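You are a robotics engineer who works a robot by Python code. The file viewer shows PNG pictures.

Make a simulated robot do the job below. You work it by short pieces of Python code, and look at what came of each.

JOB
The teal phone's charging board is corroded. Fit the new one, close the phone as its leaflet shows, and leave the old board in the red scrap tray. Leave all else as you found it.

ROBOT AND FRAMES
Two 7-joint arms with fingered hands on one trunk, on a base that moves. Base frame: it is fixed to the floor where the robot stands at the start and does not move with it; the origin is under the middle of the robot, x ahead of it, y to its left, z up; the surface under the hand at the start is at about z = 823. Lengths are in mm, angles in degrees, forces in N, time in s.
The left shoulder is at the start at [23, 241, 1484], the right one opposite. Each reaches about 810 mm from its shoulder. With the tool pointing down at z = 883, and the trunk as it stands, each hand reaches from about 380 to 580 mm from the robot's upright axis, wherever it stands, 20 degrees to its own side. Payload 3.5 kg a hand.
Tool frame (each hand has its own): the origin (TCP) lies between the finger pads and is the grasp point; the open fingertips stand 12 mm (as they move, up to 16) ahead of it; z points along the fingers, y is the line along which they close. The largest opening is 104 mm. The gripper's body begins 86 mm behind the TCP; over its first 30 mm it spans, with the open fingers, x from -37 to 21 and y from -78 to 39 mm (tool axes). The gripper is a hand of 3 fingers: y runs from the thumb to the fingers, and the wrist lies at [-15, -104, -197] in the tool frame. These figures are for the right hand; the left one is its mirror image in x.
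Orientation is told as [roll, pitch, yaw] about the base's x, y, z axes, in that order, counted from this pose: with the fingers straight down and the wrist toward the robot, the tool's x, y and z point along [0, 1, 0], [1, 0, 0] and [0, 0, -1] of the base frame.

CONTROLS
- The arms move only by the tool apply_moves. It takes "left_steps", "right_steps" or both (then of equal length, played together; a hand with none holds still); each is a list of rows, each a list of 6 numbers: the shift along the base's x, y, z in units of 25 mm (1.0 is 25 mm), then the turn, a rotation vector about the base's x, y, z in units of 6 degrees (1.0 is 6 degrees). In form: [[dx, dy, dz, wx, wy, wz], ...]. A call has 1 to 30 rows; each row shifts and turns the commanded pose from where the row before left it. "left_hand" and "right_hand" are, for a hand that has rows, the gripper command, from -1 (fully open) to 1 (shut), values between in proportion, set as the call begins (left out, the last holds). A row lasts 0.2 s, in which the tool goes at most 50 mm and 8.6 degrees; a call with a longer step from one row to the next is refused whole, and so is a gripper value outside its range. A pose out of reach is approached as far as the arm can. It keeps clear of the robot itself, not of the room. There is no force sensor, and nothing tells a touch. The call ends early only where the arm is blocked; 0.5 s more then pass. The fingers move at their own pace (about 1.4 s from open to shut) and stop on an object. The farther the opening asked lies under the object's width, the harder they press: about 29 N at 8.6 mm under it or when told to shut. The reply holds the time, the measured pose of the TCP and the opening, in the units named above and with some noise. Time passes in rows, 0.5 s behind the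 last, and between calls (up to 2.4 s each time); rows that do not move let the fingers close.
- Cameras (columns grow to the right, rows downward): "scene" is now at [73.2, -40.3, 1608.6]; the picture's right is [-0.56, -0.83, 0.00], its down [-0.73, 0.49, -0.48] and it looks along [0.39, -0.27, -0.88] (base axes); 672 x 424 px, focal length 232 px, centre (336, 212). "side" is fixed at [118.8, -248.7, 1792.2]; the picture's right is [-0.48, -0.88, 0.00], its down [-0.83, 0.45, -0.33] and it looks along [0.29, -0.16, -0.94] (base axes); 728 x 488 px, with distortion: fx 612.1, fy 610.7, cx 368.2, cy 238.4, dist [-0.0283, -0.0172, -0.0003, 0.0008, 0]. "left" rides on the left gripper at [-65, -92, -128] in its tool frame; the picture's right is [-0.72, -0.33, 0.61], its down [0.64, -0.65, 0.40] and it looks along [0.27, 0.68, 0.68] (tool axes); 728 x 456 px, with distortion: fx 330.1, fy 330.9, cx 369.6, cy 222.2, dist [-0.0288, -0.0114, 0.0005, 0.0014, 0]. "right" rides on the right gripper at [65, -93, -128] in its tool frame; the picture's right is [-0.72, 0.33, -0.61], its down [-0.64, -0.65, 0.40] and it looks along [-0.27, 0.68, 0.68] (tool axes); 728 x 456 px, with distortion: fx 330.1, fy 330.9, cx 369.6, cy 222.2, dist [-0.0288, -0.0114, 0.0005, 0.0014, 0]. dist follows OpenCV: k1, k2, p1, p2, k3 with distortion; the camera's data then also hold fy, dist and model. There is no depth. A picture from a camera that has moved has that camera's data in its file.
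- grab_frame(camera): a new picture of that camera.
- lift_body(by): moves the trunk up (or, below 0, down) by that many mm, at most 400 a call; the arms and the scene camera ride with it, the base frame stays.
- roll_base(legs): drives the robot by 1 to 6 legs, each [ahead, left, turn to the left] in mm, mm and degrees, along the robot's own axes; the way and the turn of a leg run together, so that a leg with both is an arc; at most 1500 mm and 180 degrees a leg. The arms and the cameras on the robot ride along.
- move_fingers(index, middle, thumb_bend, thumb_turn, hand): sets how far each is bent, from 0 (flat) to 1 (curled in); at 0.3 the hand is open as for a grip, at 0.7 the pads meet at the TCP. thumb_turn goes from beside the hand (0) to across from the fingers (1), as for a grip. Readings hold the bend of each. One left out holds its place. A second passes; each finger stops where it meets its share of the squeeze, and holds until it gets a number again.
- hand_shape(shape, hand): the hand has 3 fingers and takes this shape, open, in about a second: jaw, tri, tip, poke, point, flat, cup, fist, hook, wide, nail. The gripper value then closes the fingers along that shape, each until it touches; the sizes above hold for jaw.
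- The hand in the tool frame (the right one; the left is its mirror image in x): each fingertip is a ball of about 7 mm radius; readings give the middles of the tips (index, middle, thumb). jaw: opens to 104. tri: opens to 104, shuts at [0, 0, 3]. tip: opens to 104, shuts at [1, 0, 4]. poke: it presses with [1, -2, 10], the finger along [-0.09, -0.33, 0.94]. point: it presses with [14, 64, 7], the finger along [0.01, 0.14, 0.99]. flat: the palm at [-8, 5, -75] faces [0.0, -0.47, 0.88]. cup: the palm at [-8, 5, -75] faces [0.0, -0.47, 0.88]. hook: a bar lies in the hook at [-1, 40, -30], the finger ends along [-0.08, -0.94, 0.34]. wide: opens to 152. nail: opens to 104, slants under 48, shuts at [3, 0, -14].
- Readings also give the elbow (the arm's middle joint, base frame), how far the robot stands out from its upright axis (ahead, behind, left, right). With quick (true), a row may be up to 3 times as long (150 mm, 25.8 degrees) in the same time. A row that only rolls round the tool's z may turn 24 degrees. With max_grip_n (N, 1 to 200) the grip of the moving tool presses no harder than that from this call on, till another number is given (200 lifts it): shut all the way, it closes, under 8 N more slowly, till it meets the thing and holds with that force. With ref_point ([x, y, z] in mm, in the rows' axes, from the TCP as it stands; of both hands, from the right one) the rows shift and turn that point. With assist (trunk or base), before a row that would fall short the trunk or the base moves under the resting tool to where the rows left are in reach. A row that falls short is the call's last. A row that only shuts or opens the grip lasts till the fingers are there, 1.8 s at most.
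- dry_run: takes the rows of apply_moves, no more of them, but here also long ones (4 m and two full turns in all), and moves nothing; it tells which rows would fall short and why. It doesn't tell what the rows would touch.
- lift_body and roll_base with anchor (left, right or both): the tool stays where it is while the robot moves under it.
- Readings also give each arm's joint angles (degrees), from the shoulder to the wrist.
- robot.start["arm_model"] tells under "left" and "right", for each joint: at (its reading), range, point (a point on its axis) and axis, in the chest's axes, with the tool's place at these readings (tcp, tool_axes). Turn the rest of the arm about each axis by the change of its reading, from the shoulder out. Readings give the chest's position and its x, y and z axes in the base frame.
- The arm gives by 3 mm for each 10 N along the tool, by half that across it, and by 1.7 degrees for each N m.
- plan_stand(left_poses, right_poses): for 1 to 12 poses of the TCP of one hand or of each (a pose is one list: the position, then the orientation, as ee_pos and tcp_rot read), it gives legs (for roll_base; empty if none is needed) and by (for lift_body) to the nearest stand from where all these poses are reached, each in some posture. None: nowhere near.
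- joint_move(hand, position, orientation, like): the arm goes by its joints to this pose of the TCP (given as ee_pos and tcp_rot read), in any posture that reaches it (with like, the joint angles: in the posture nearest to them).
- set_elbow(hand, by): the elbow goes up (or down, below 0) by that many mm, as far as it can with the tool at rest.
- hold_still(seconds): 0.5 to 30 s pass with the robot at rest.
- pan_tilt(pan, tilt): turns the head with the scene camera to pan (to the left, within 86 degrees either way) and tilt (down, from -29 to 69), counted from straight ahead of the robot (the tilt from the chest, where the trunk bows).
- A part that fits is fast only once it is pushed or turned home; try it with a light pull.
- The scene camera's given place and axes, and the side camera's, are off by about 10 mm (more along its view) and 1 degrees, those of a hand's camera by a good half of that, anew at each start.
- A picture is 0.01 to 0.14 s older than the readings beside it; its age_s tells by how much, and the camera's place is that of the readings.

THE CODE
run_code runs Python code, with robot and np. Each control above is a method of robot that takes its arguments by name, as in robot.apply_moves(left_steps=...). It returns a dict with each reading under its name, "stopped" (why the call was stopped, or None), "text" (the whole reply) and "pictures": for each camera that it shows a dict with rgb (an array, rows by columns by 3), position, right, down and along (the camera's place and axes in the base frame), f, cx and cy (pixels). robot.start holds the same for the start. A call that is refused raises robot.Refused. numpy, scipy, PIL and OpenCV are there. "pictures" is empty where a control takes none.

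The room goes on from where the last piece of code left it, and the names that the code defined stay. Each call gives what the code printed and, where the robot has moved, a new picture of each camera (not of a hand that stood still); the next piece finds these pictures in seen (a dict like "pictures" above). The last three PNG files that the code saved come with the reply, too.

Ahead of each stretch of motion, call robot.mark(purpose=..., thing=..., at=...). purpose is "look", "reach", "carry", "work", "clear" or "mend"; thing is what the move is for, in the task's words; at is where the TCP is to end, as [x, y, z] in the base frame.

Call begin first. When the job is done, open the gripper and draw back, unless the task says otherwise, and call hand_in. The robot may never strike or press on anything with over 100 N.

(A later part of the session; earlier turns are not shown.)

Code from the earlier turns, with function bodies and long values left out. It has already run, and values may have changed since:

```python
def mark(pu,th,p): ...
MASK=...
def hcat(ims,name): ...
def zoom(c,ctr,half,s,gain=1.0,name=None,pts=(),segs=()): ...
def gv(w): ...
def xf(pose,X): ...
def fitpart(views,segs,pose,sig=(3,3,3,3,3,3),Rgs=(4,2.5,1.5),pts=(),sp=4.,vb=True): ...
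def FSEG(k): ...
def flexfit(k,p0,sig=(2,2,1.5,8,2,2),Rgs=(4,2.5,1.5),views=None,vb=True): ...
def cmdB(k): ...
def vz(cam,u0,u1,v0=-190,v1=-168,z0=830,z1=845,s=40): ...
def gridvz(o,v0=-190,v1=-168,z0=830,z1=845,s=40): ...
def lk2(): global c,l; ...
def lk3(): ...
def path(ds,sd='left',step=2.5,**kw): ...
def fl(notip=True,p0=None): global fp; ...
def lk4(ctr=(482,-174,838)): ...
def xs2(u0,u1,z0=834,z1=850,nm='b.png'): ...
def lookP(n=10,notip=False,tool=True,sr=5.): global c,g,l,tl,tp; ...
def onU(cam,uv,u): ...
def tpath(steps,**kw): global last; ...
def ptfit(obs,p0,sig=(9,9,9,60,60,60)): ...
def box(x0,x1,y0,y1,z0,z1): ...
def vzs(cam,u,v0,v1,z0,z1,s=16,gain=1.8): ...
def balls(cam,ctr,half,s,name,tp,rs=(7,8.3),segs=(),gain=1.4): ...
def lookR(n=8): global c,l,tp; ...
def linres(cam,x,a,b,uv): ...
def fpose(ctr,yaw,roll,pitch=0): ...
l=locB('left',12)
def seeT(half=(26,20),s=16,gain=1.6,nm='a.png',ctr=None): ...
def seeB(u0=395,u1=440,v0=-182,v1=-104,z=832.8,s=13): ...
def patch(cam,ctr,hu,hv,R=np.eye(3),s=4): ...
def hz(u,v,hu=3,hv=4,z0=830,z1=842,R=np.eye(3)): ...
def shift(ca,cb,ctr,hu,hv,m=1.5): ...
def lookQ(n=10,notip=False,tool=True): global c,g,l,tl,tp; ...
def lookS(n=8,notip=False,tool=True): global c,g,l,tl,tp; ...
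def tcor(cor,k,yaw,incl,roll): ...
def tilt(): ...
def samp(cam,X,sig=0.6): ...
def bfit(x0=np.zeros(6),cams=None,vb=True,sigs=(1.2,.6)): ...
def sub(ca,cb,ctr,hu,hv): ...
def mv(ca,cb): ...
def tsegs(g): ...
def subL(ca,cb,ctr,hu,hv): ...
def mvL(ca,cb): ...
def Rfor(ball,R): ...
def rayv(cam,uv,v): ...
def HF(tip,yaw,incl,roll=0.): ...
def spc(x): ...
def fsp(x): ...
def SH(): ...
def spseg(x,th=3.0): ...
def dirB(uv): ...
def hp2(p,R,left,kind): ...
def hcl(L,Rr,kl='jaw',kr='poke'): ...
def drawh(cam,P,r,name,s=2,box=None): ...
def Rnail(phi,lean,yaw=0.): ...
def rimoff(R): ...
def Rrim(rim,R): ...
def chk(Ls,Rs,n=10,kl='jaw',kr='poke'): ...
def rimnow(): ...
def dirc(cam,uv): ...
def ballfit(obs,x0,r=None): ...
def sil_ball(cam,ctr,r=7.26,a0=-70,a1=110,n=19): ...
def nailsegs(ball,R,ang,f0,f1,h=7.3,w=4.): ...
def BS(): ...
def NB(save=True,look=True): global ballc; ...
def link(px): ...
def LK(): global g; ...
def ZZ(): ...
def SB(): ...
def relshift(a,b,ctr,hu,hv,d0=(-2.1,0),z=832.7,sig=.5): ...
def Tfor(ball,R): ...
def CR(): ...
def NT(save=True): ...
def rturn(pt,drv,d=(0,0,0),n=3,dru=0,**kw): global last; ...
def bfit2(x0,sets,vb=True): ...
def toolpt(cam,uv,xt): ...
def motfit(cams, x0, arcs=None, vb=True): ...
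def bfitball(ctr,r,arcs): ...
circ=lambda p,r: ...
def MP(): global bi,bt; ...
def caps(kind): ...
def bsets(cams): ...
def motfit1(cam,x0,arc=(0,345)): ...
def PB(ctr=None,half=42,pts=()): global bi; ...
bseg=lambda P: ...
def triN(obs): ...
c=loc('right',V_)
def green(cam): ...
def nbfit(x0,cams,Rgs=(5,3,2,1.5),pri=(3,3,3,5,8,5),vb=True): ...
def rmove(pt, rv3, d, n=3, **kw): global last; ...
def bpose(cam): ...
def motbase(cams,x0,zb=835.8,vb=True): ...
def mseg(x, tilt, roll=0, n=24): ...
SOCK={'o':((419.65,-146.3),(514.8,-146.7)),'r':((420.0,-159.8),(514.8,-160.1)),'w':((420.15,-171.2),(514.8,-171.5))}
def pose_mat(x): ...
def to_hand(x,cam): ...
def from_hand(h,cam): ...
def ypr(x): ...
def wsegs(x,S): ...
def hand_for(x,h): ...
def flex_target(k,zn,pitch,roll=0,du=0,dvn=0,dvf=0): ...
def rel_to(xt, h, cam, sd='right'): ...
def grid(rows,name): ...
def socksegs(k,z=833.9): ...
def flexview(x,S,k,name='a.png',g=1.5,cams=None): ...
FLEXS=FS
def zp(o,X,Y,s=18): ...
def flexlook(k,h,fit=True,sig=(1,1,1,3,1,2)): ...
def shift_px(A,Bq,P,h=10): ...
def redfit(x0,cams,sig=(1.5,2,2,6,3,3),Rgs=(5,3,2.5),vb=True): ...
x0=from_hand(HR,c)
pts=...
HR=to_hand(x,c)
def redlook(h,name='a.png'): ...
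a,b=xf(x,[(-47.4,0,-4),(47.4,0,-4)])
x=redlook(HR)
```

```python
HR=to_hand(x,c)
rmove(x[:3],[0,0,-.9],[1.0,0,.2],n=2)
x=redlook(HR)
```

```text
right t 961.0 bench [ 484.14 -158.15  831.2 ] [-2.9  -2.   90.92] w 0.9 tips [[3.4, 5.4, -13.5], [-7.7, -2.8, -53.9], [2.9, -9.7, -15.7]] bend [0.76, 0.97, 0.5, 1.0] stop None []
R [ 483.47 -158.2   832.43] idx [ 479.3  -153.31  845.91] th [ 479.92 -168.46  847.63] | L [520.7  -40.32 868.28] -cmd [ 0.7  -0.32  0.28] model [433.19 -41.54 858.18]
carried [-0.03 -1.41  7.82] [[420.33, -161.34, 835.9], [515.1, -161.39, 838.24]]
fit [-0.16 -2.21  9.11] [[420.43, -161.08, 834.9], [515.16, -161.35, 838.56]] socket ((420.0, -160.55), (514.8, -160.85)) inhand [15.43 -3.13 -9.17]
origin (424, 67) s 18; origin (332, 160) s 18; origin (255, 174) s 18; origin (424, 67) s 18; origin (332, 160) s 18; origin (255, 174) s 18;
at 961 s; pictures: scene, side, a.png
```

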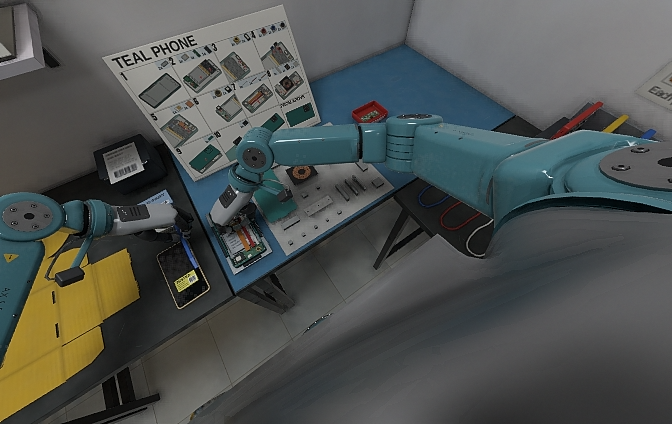

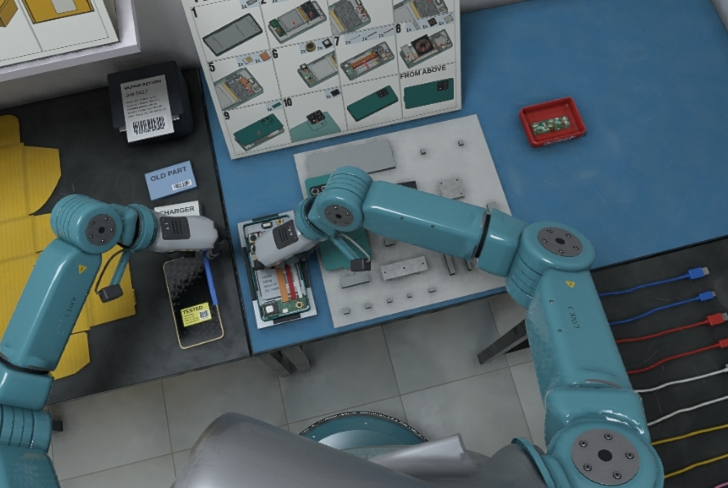

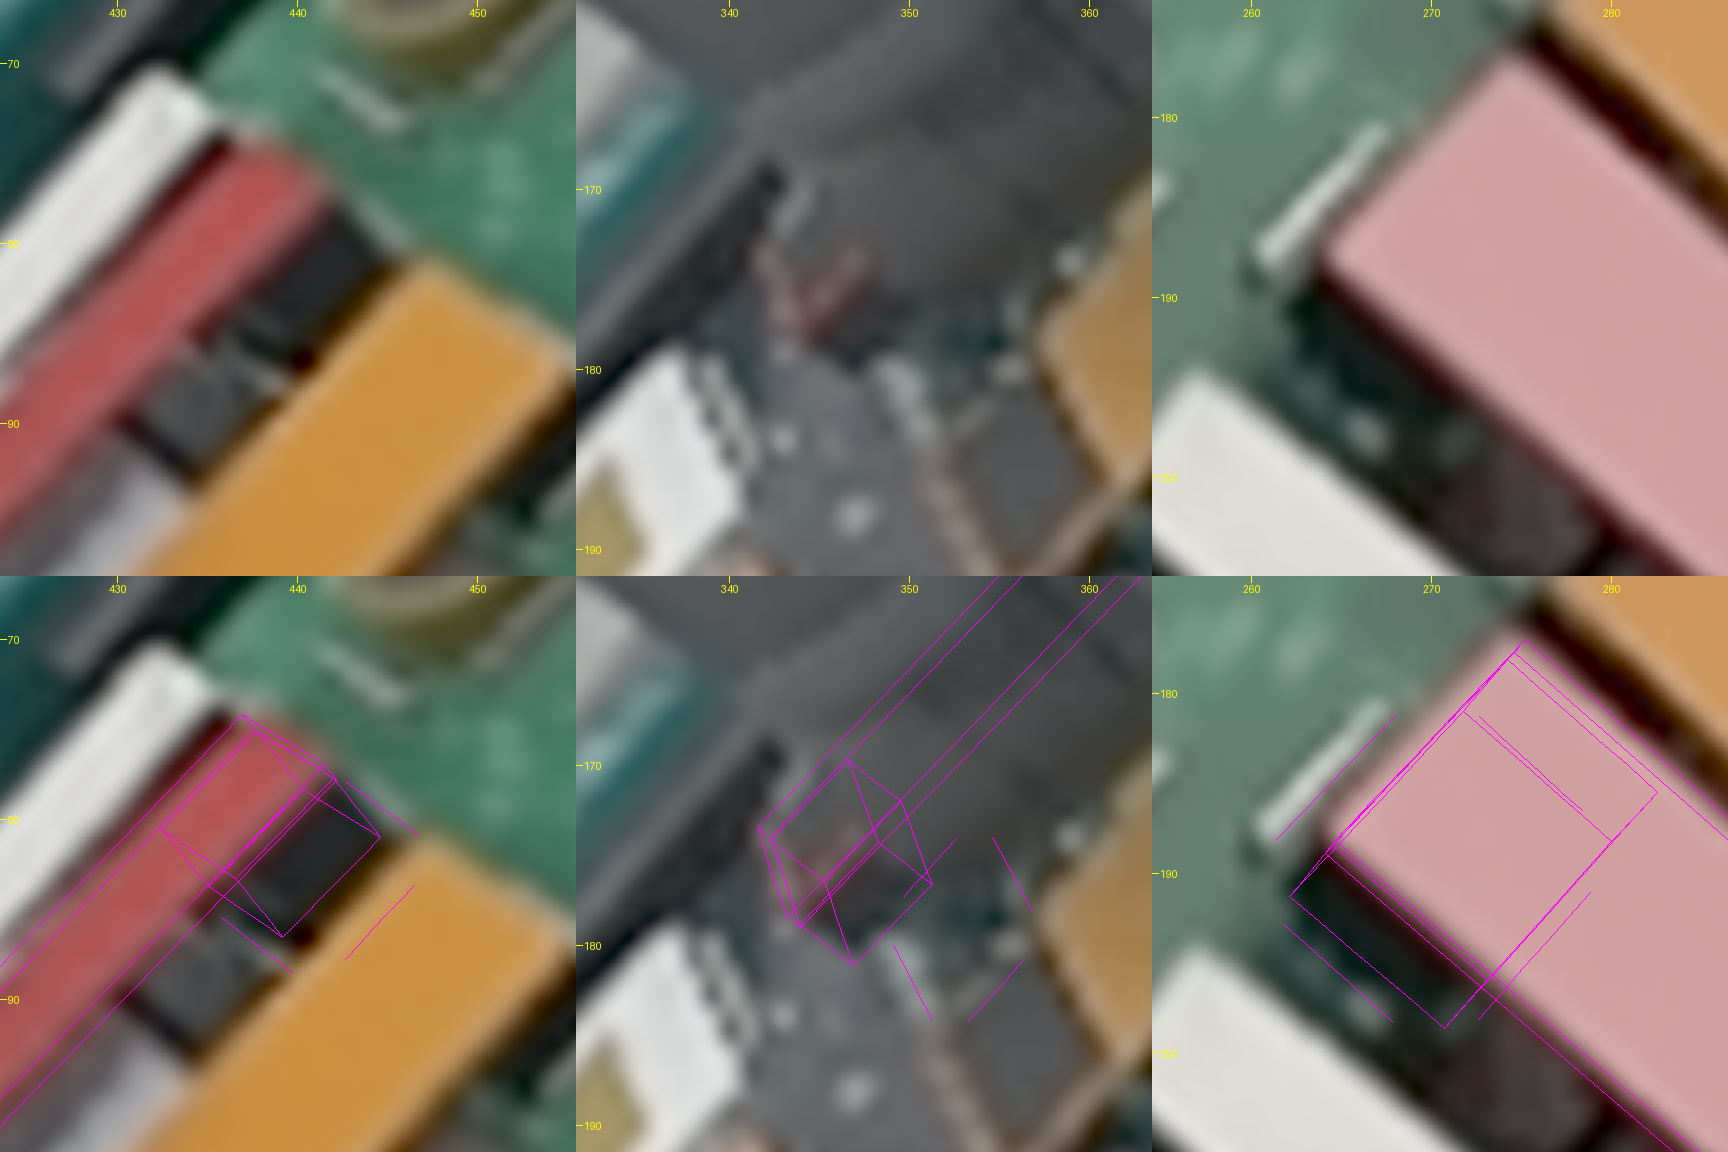

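```python
HR=to_hand(x,c)
path([(-.3,.6,0),(0,0,-.6)],sd='right',step=.5)
x=redlook(HR)
```

```text
right t 961.7 bench [ 483.2  -156.54  831.9 ] [-2.9  -2.   90.82] w 0.9 tips [[3.4, 5.4, -13.5], [-7.7, -2.8, -53.9], [2.9, -9.7, -15.7]] bend [0.76, 0.97, 0.5, 1.0] stop None []
R [ 482.74 -157.69  832.53] idx [ 478.55 -152.8   846.01] th [ 479.16 -167.96  847.72] | L [520.69 -40.35 868.25] -cmd [ 0.69 -0.35  0.25] model [433.17 -41.57 858.16]
carried [-0.21 -2.29  9.14] [[419.69, -160.52, 834.92], [514.41, -160.87, 838.71]]
fit [-0.26 -2.07  8.67] [[419.58, -160.6, 835.05], [514.32, -161.04, 838.48]] socket ((420.0, -160.55), (514.8, -160.85)) inhand [15.52 -3.22 -9.14]
origin (425, 66) s 18; origin (333, 160) s 18; origin (255, 174) s 18; origin (425, 66) s 18; origin (333, 160) s 18; origin (255, 174) s 18;
at 962 s; pictures: scene, side, a.png
```

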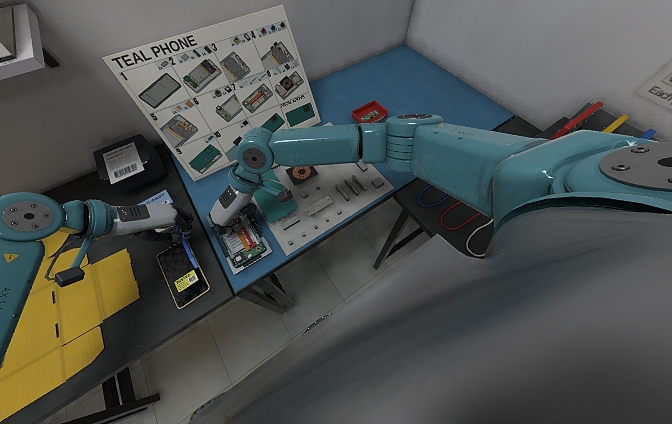

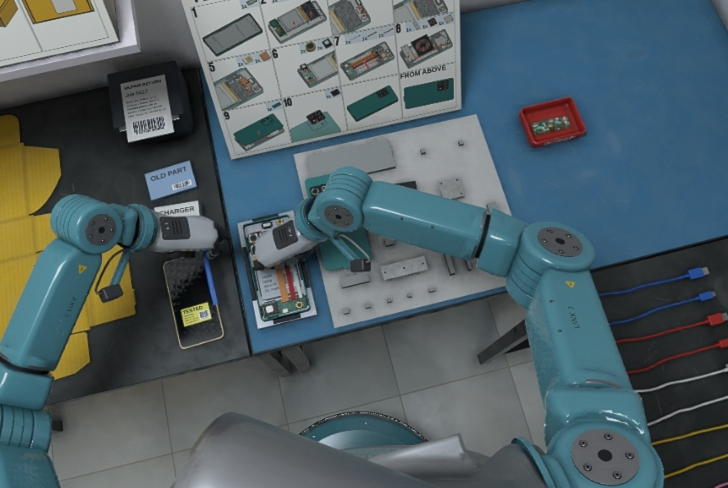

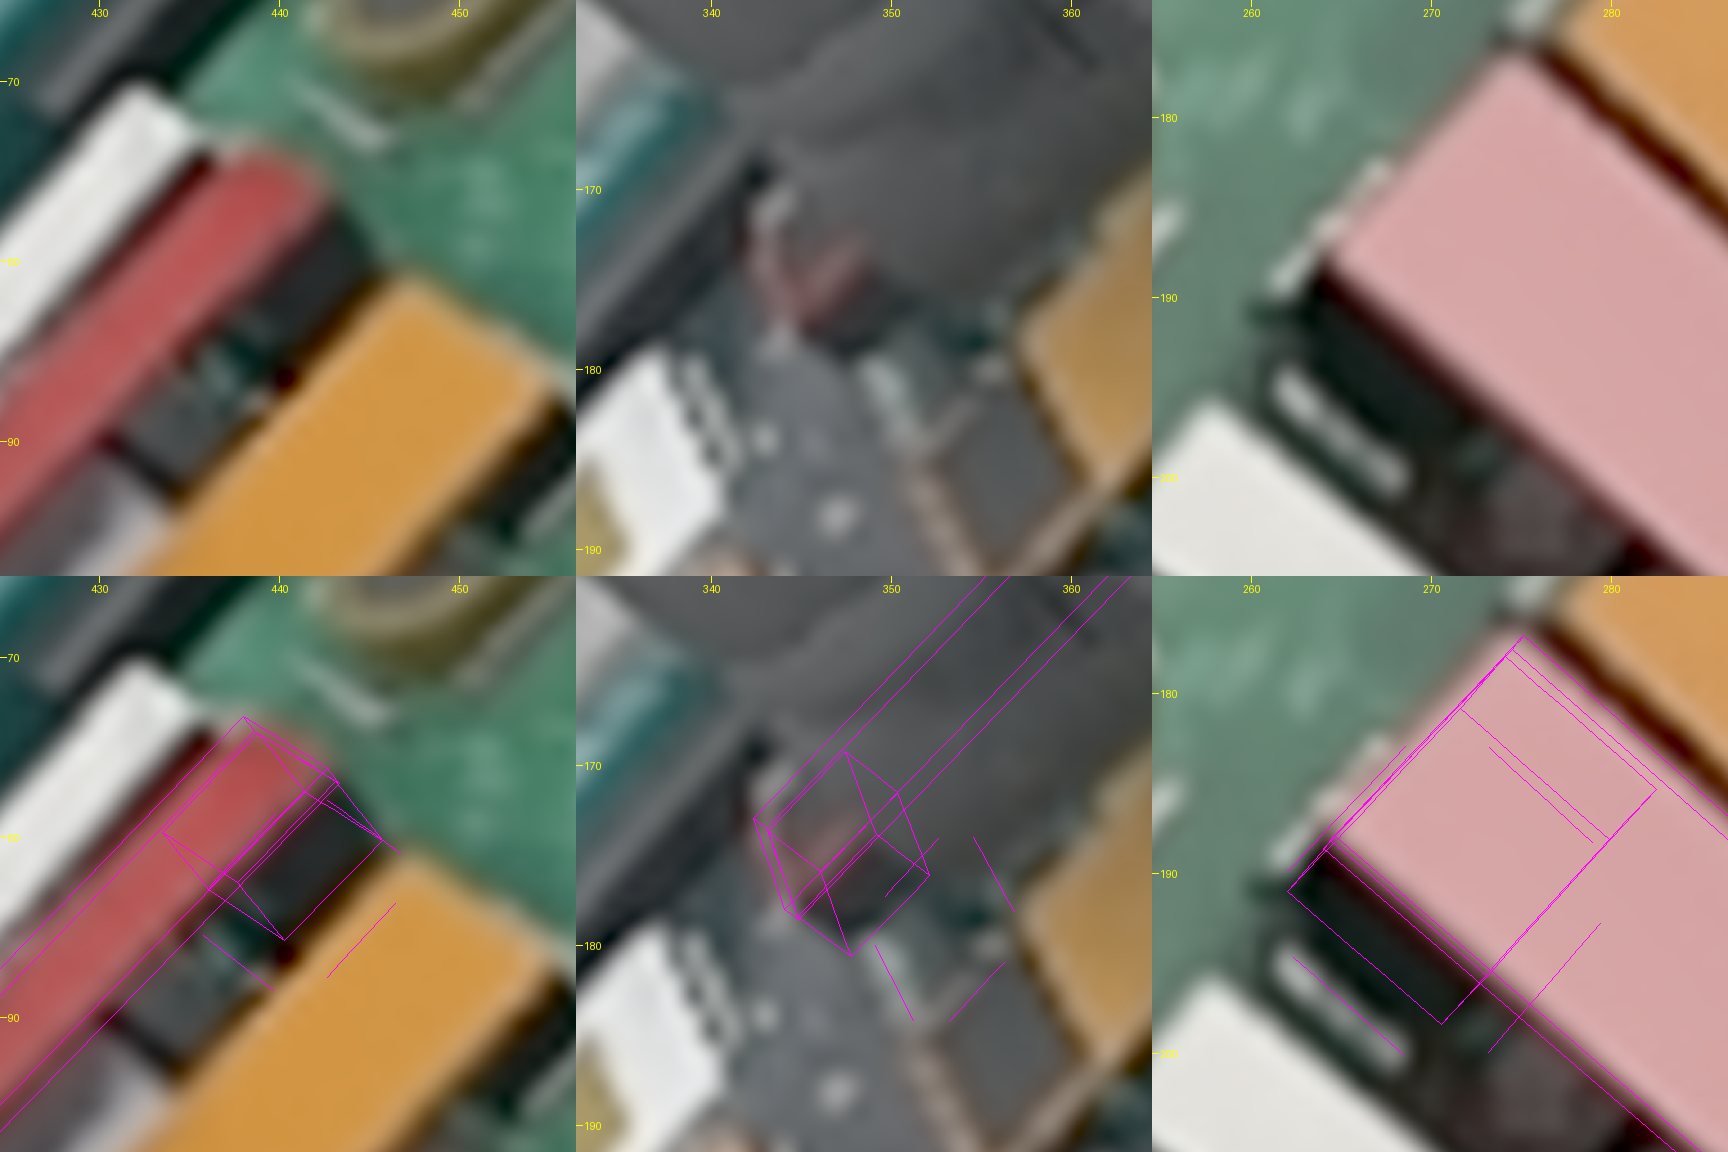

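```python
HR=to_hand(x,c)
rmove(xf(x,[(12,0,0)])[0],[-1.5,-1.,0],[.1,.1,-1.0],n=3)
x=redlook(HR)
```

```text
right t 962.8 bench [ 483.9  -158.01  829.4 ] [-3.8  -0.5  90.72] w 1.0 tips [[3.4, 5.4, -13.5], [-7.7, -2.8, -53.9], [2.9, -9.7, -15.7]] bend [0.76, 0.97, 0.5, 1.0] stop None []
R [ 482.96 -157.47  830.48] idx [ 478.58 -152.23  843.76] th [ 479.14 -167.34  845.88] | L [520.65 -40.42 868.09] -cmd [ 0.65 -0.42  0.09] model [433.13 -41.64 858.01]
carried [-0.22 -2.95  7.18] [[419.77, -160.29, 832.12], [514.45, -160.66, 836.99]]
fit [-1.53 -4.18 11.46] [[419.22, -158.72, 831.69], [513.73, -161.24, 838.6]] socket ((420.0, -160.55), (514.8, -160.85)) inhand [16.22 -2.99 -9.72]
origin (429, 69) s 18; origin (333, 159) s 18; origin (256, 171) s 18; origin (429, 69) s 18; origin (333, 159) s 18; origin (256, 171) s 18;
at 963 s; pictures: scene, side, a.png
```

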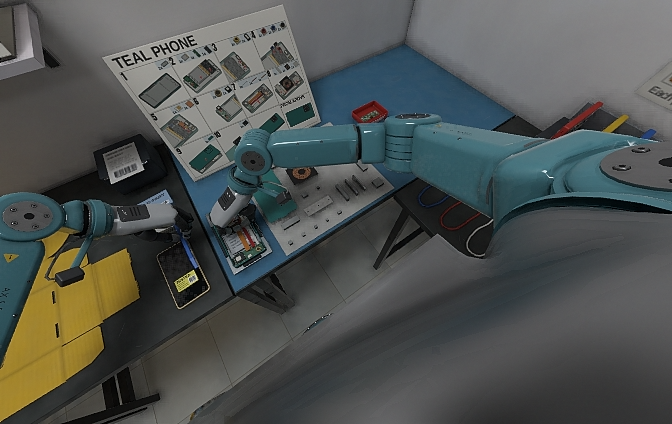

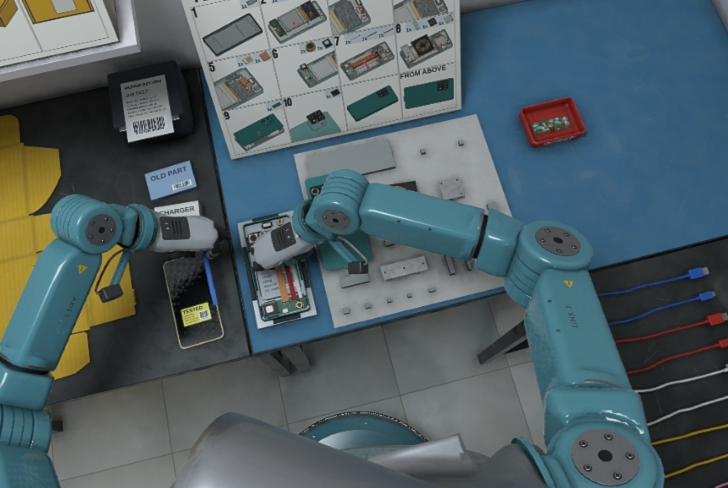

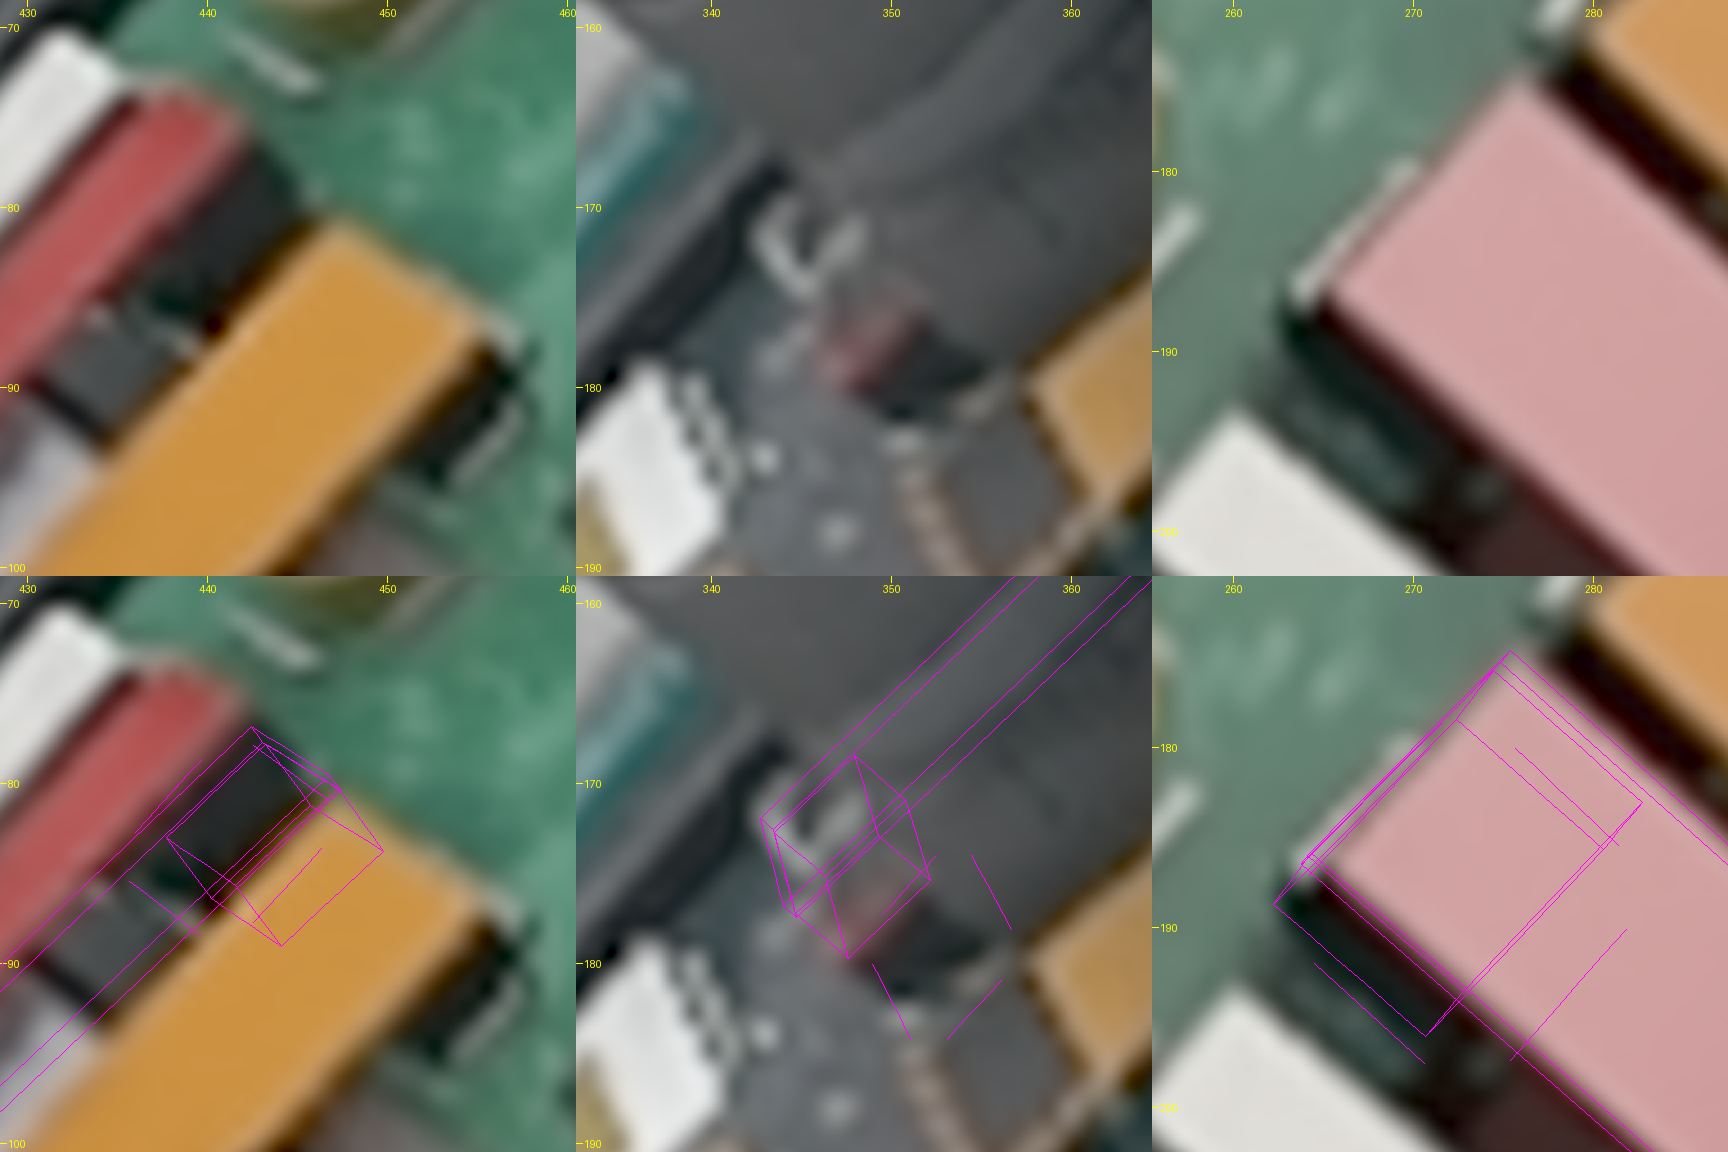

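```python
x0=fpose([467.1,-161.,839.3],0,8,-0.3)
pts=[(l,(50.2,4.0,0),np.array([347.6,179.7])),(c,(-50.2,-4.0,0),np.array([265.0,186.5])),(c,(-50.2,4.0,0),np.array([275.8,174.6])),(l,(-50.2,4.0,0),np.array([442.3,76.0]))]
x=fitpart([(c,MASK['right']),(l,MASK['left'])],FSEG('r'),x0,sig=(1,1,1,3,2,2),Rgs=(2,1.5,1.2),pts=pts,sp=3.)
print(x[:3].round(2),ypr(x),xf(x,[(-47.4,0,-4),(47.4,0,-4)]).round(2).tolist(),to_hand(x,c)[0].round(2))
flexview(x,FLEXS('r'),'r')
hcat([zoom(c,x[:3]+[-35,0,0],(45,45),10,gain=1.8),zoom(l,x[:3]+[-35,0,0],(45,45),10,gain=1.8)],'b.png')
```

```text
pose [ 466.74 -160.97  839.41   12.78   -0.73    1.34] n [39, 53] med 0.18 sd [0.08 0.05 0.04 0.54 0.08 0.09]
[ 466.74 -160.97  839.41] [ 1.25 -0.88 12.77] [[419.4, -161.12, 834.78], [514.16, -159.05, 836.23]] [ 15.62  -3.2  -10.03]
origin (425, 65) s 18; origin (336, 163) s 18; origin (256, 172) s 18; origin (425, 65) s 18; origin (336, 163) s 18; origin (256, 172) s 18; origin (253, 157) s 10; origin (379, 46) s 10;
at 963 s; pictures: a.png, b.png
```

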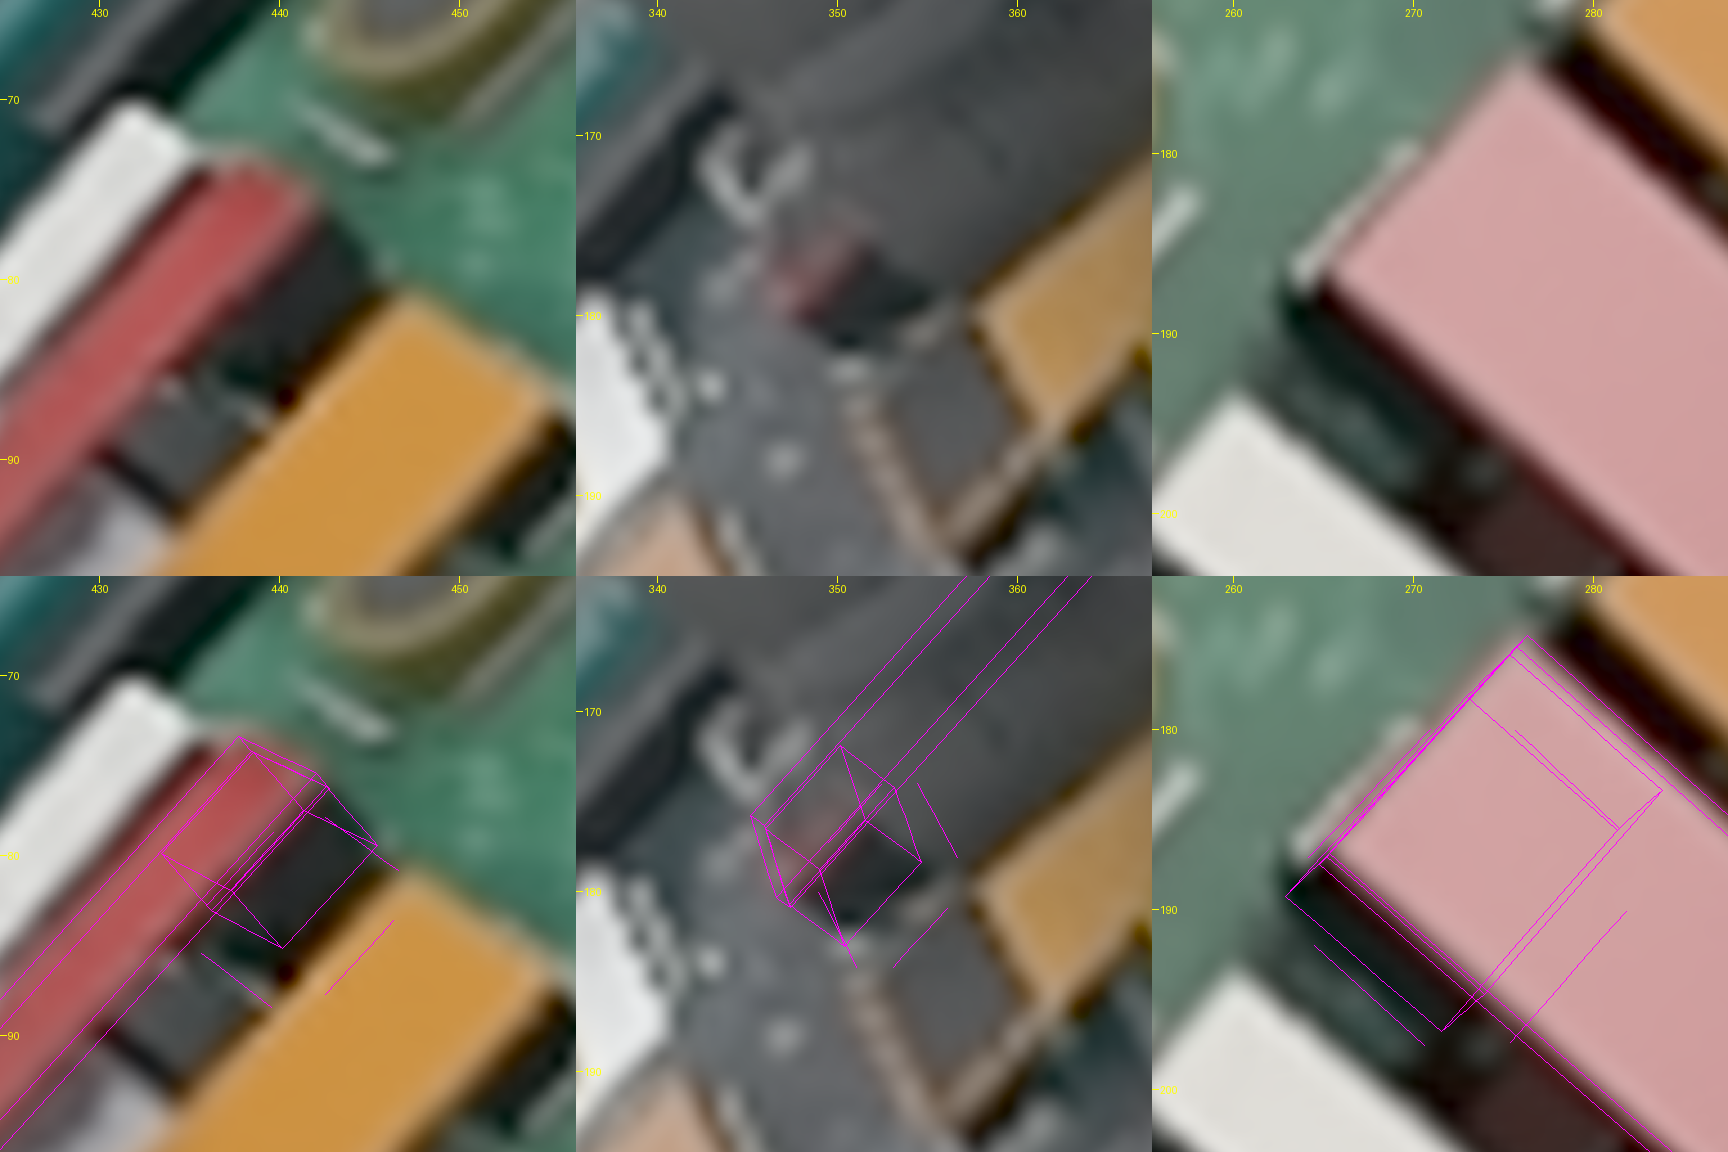

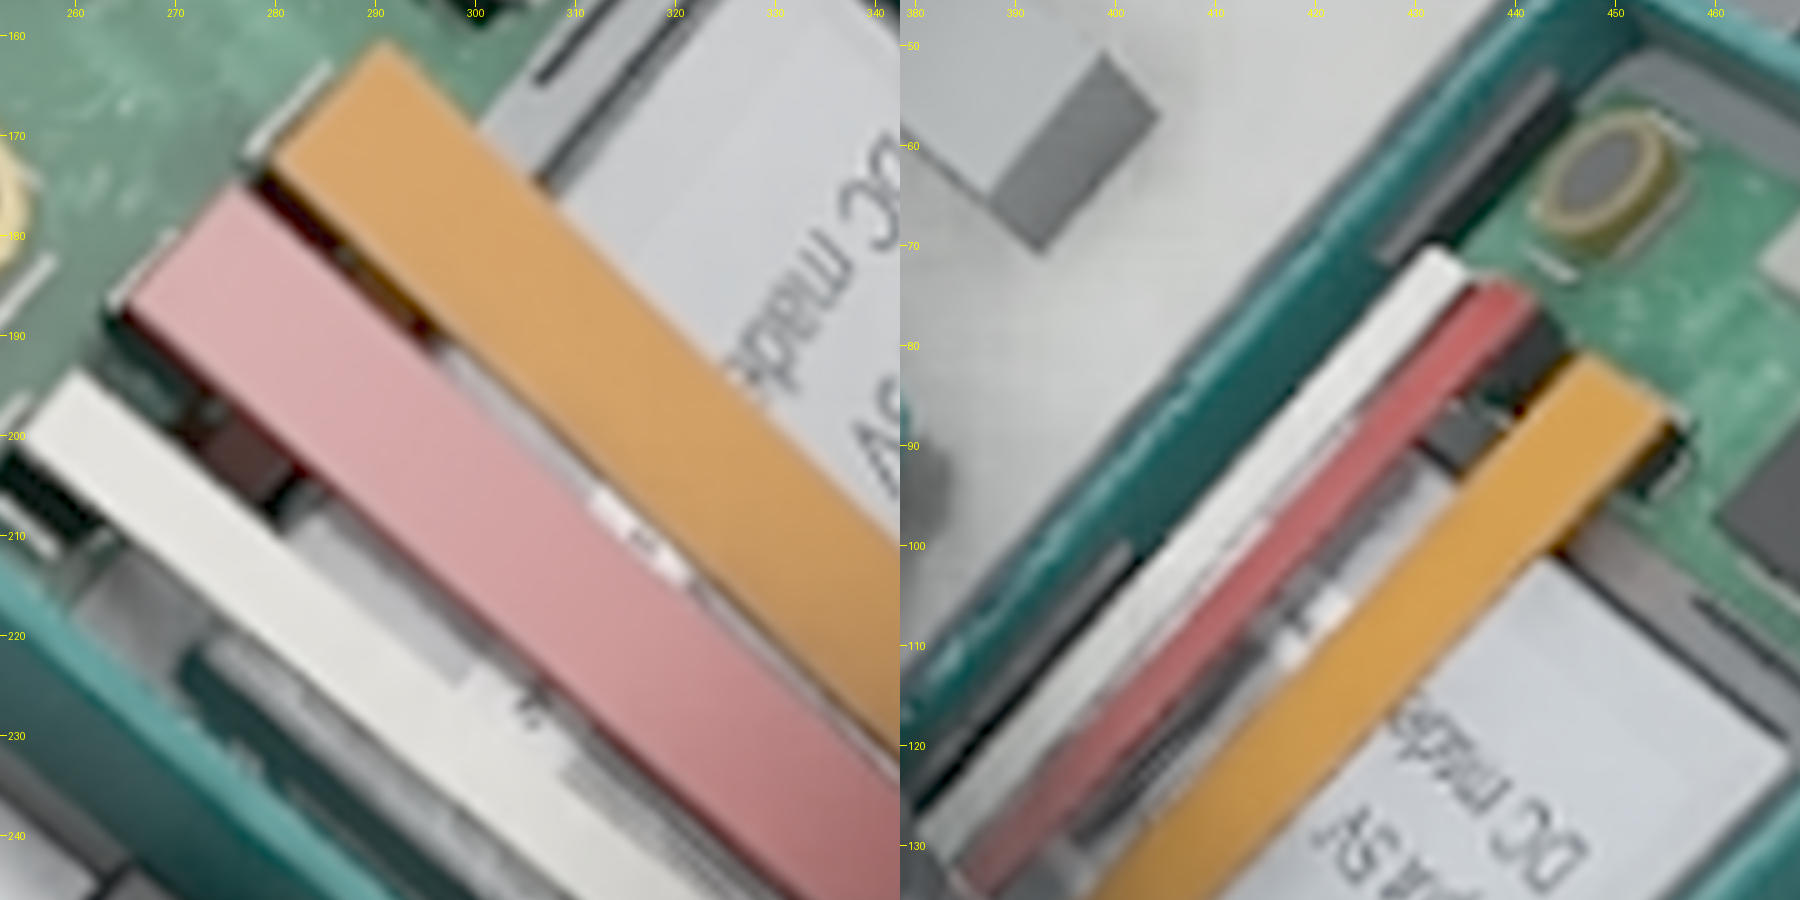

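```python
HR=to_hand(x,c)
rmove(xf(x,[(-27,0,0)])[0],[0,0,-1.3],[.9,0,.2],n=3)
def redlook2(h,zn):
    lookS(tool=False); x0=from_hand(h,c); print('carried',ypr(x0),xf(x0,[(-47.4,0,-4),(47.4,0,-4)]).round(2).tolist())
    flexview(x0,FLEXS('r'),'r'); return x0
x=redlook2(HR,0)
```

```text
right t 963.9 bench [ 483.89 -157.6   830.3 ] [-3.8  -0.4  89.32] w 0.9 tips [[3.4, 5.4, -13.5], [-7.7, -2.8, -53.9], [2.9, -9.7, -15.7]] bend [0.76, 0.97, 0.5, 1.0] stop None []
R [ 483.39 -158.73  830.71] idx [ 479.17 -153.38  844.  ] th [ 479.36 -168.5   846.11] | L [520.69 -40.39 868.23] -cmd [ 0.69 -0.39  0.23] model [433.17 -41.6  858.14]
carried [-0.2  -0.75 12.78] [[419.77, -160.77, 835.15], [514.56, -161.11, 836.39]]
origin (424, 66) s 18; origin (335, 161) s 18; origin (256, 172) s 18; origin (424, 66) s 18; origin (335, 161) s 18; origin (256, 172) s 18;
at 964 s; pictures: scene, side, a.png
```

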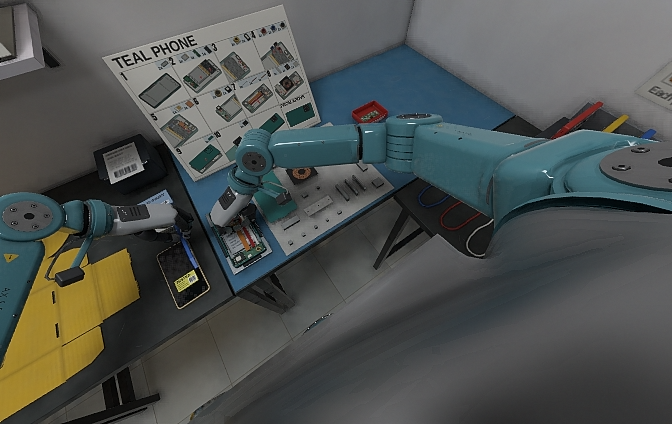

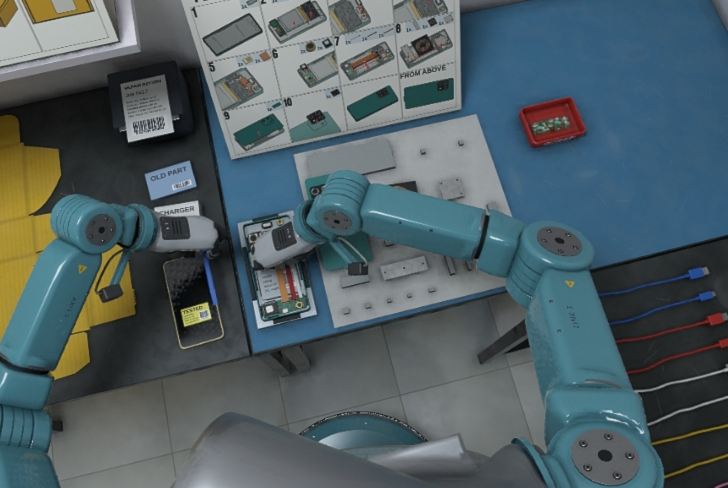

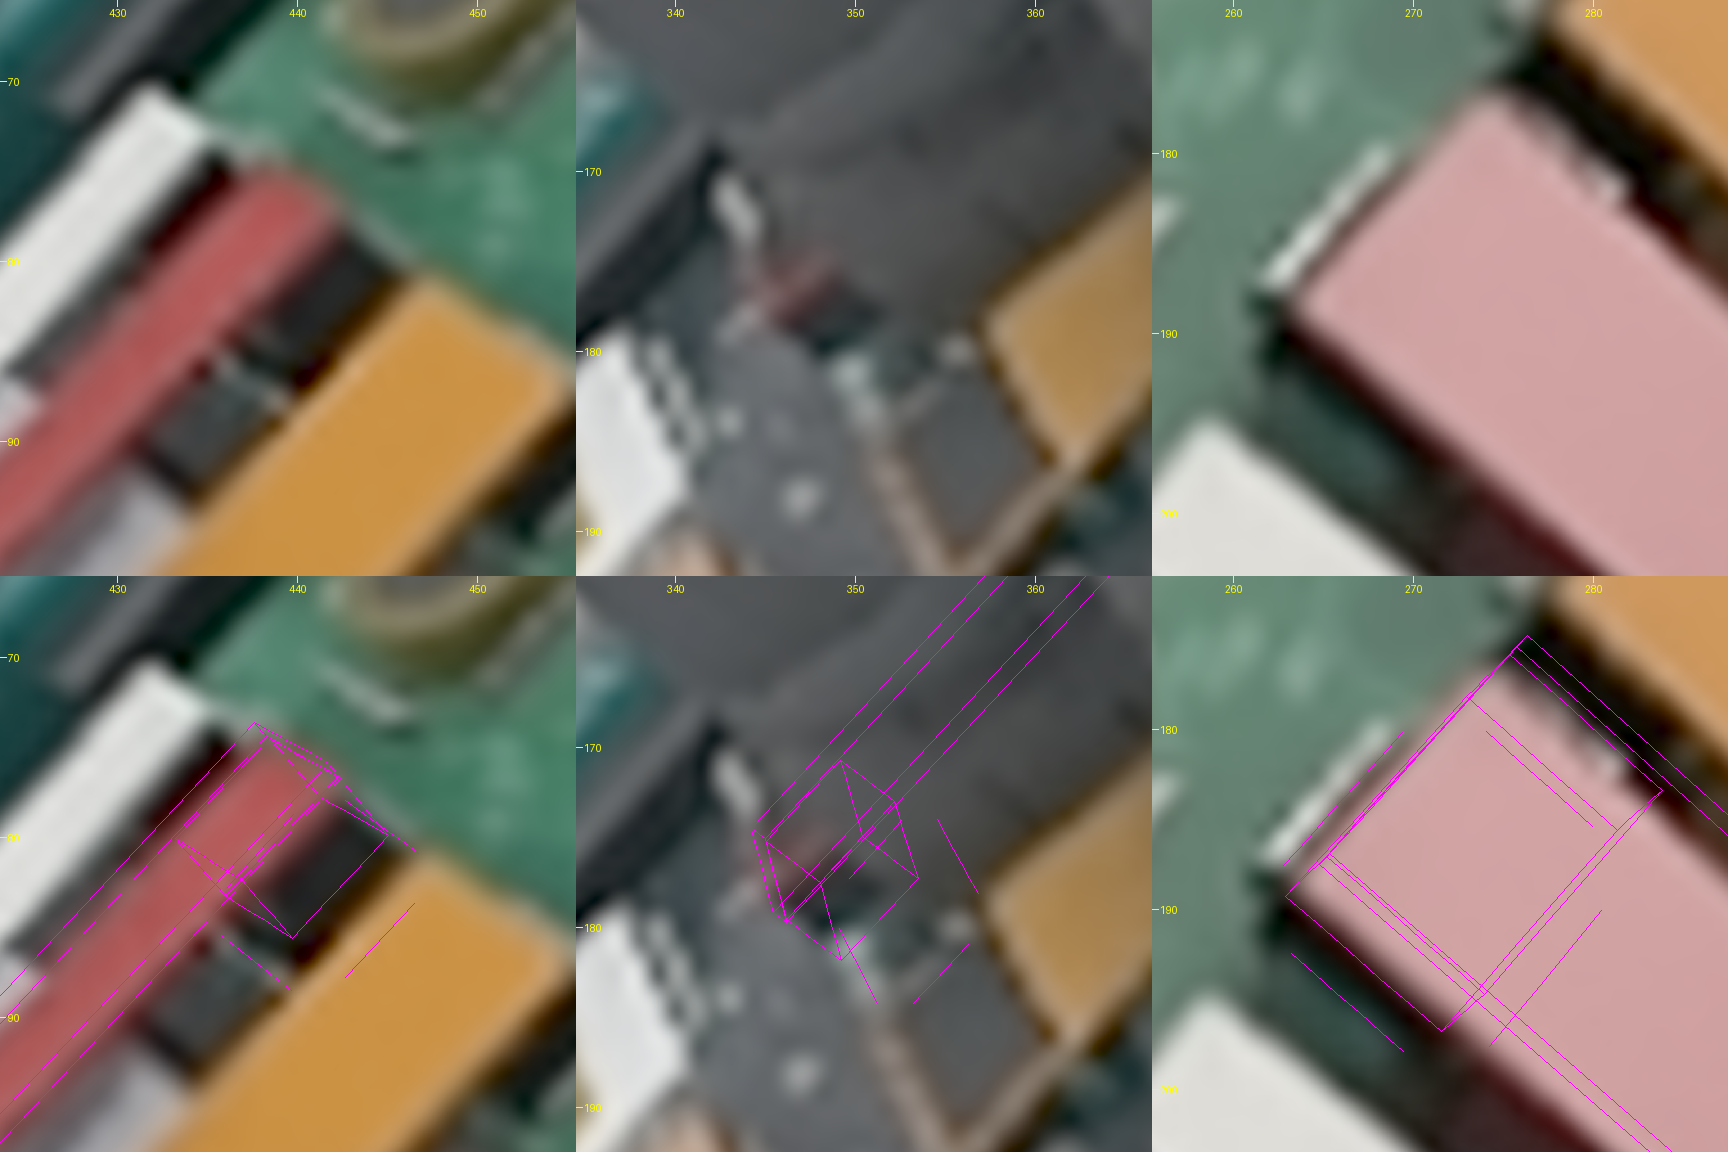

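```python
x0=fpose([467.1,-161.5,839.],0,10,-1.8)
pts=[(l,(50.2,4.0,0),np.array([345.6,178.0])),(c,(-50.2,-4.0,0),np.array([263.3,188.5])),(c,(-50.2,4.0,0),np.array([274.2,176.3])),(l,(-50.2,4.0,0),np.array([442.5,77.2]))]
x=fitpart([(c,MASK['right']),(l,MASK['left'])],FSEG('r'),x0,sig=(1,1,1,3,2,2),Rgs=(2,1.5,1.2),pts=pts,sp=3.)
print(x[:3].round(2),ypr(x),xf(x,[(-47.4,0,-4),(47.4,0,-4)]).round(2).tolist(),to_hand(x,c)[0].round(2))
flexview(x,FLEXS('r'),'r')
```

```text
pose [ 467.16 -162.11  839.32   12.52   -1.87    0.06] n [42, 57] med 0.19 sd [0.08 0.05 0.05 0.53 0.08 0.1 ]
[ 467.16 -162.11  839.32] [-0.14 -1.86 12.53] [[419.91, -161.12, 833.87], [514.66, -161.36, 836.96]] [15.59 -3.49 -9.68]
origin (425, 67) s 18; origin (334, 161) s 18; origin (255, 173) s 18; origin (425, 67) s 18; origin (334, 161) s 18; origin (255, 173) s 18;
at 964 s; pictures: a.png
```

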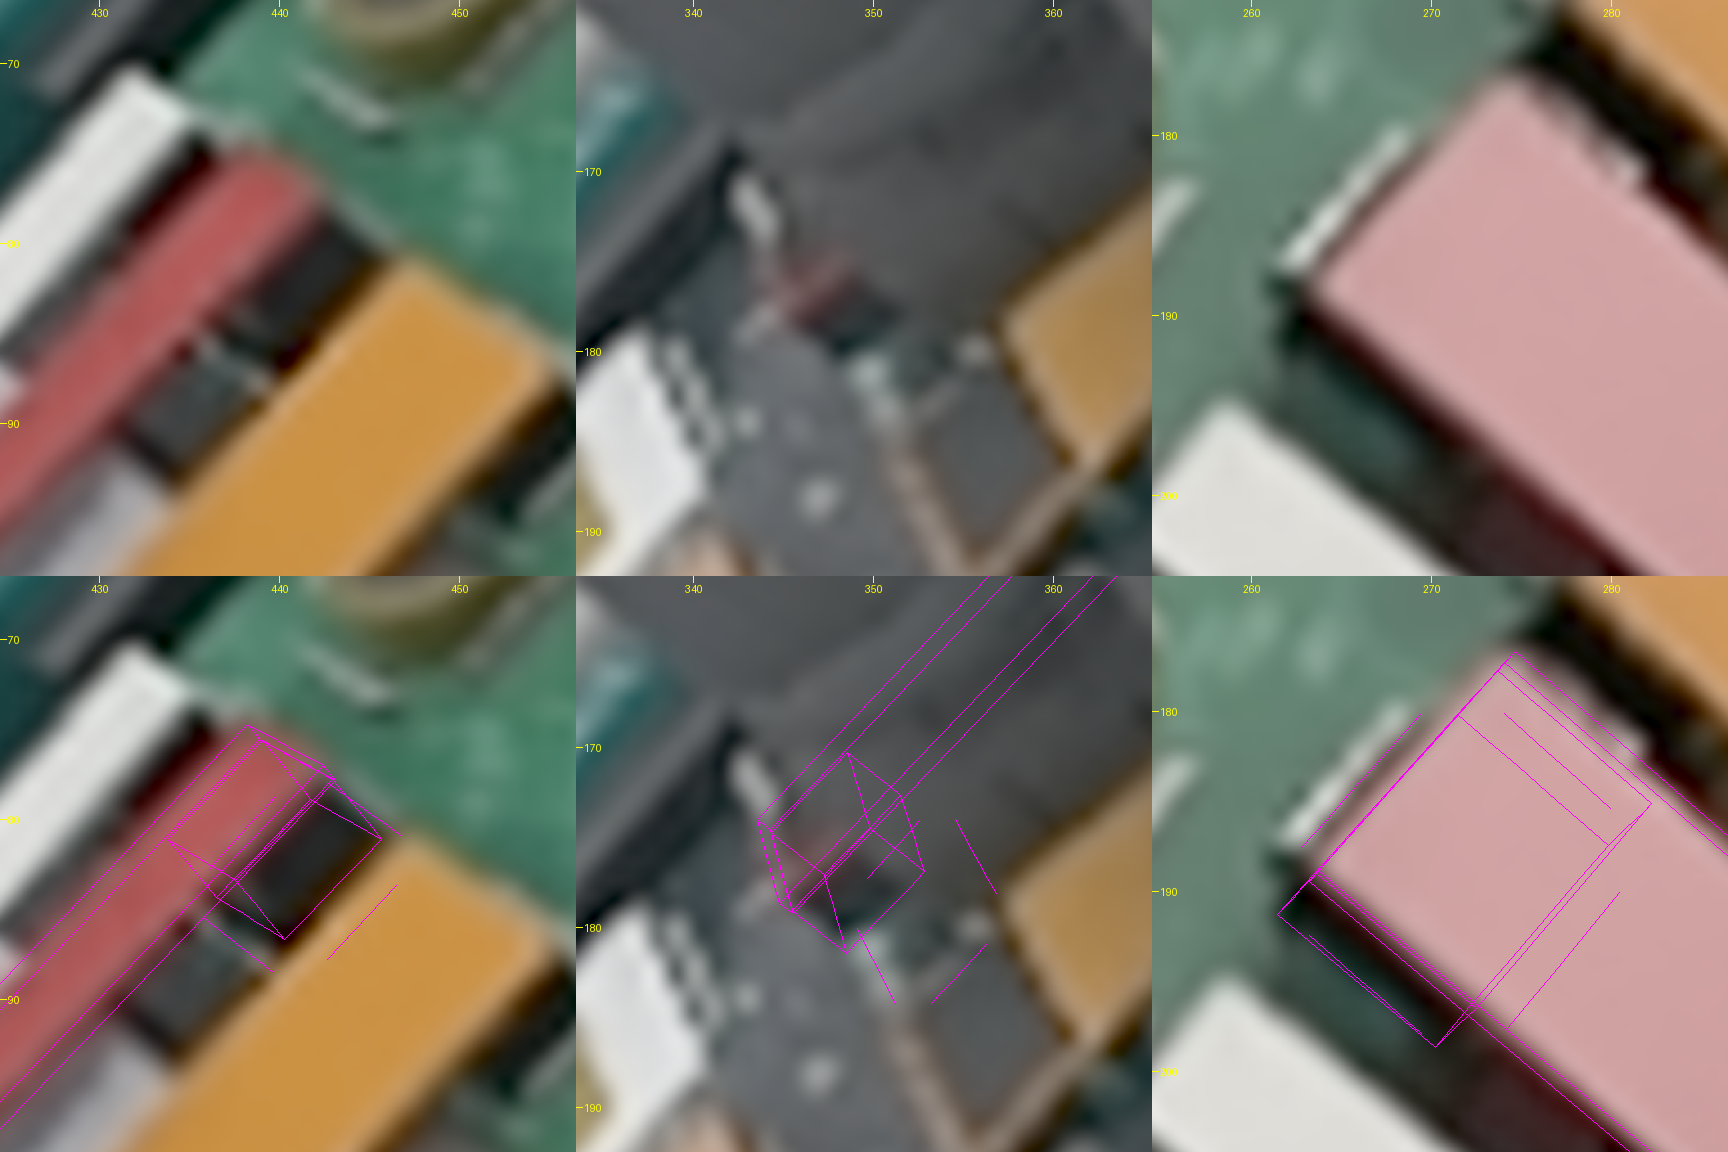

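```python
mark('clear','red flex cable',c['tcp']+[0,.4,0])
path([(0,.4,0),(0,0,.01),(0,0,.01)],sd='right',step=.5,right_hand=gv(8))
lookS(tool=False)
xs=flex_target('r',832.7,0)
flexview(xs,FLEXS('r'),'r')
hcat([zoom(c,xs[:3]+[10,0,0],(45,45),10,gain=1.8,segs=wsegs(xs,FSEG('r'))),zoom(l,xs[:3]+[10,0,0],(45,45),10,gain=1.8,segs=wsegs(xs,FSEG('r')))],'b.png')
```

```text
right t 965.1 bench [ 483.72 -157.34  830.8 ] [-3.8  -0.5  89.32] w 8.2 tips [[2.9, 11.2, -12.6], [-8.2, -2.7, -48.2], [3.3, -12.0, -15.1]] bend [0.74, 0.93, 0.5, 1.0] stop None []
R [ 483.32 -158.43  831.21] idx [ 479.71 -147.29  843.68] th [ 478.89 -170.5   845.96] | L [520.57 -40.54 868.05] -cmd [ 0.57 -0.54  0.05] model [433.05 -41.79 857.98]
origin (426, 68) s 18; origin (338, 164) s 18; origin (254, 175) s 18; origin (426, 68) s 18; origin (338, 164) s 18; origin (254, 175) s 18; origin (316, 220) s 10; origin (338, 97) s 10;
at 965 s; pictures: scene, right, side, a.png, b.png
```

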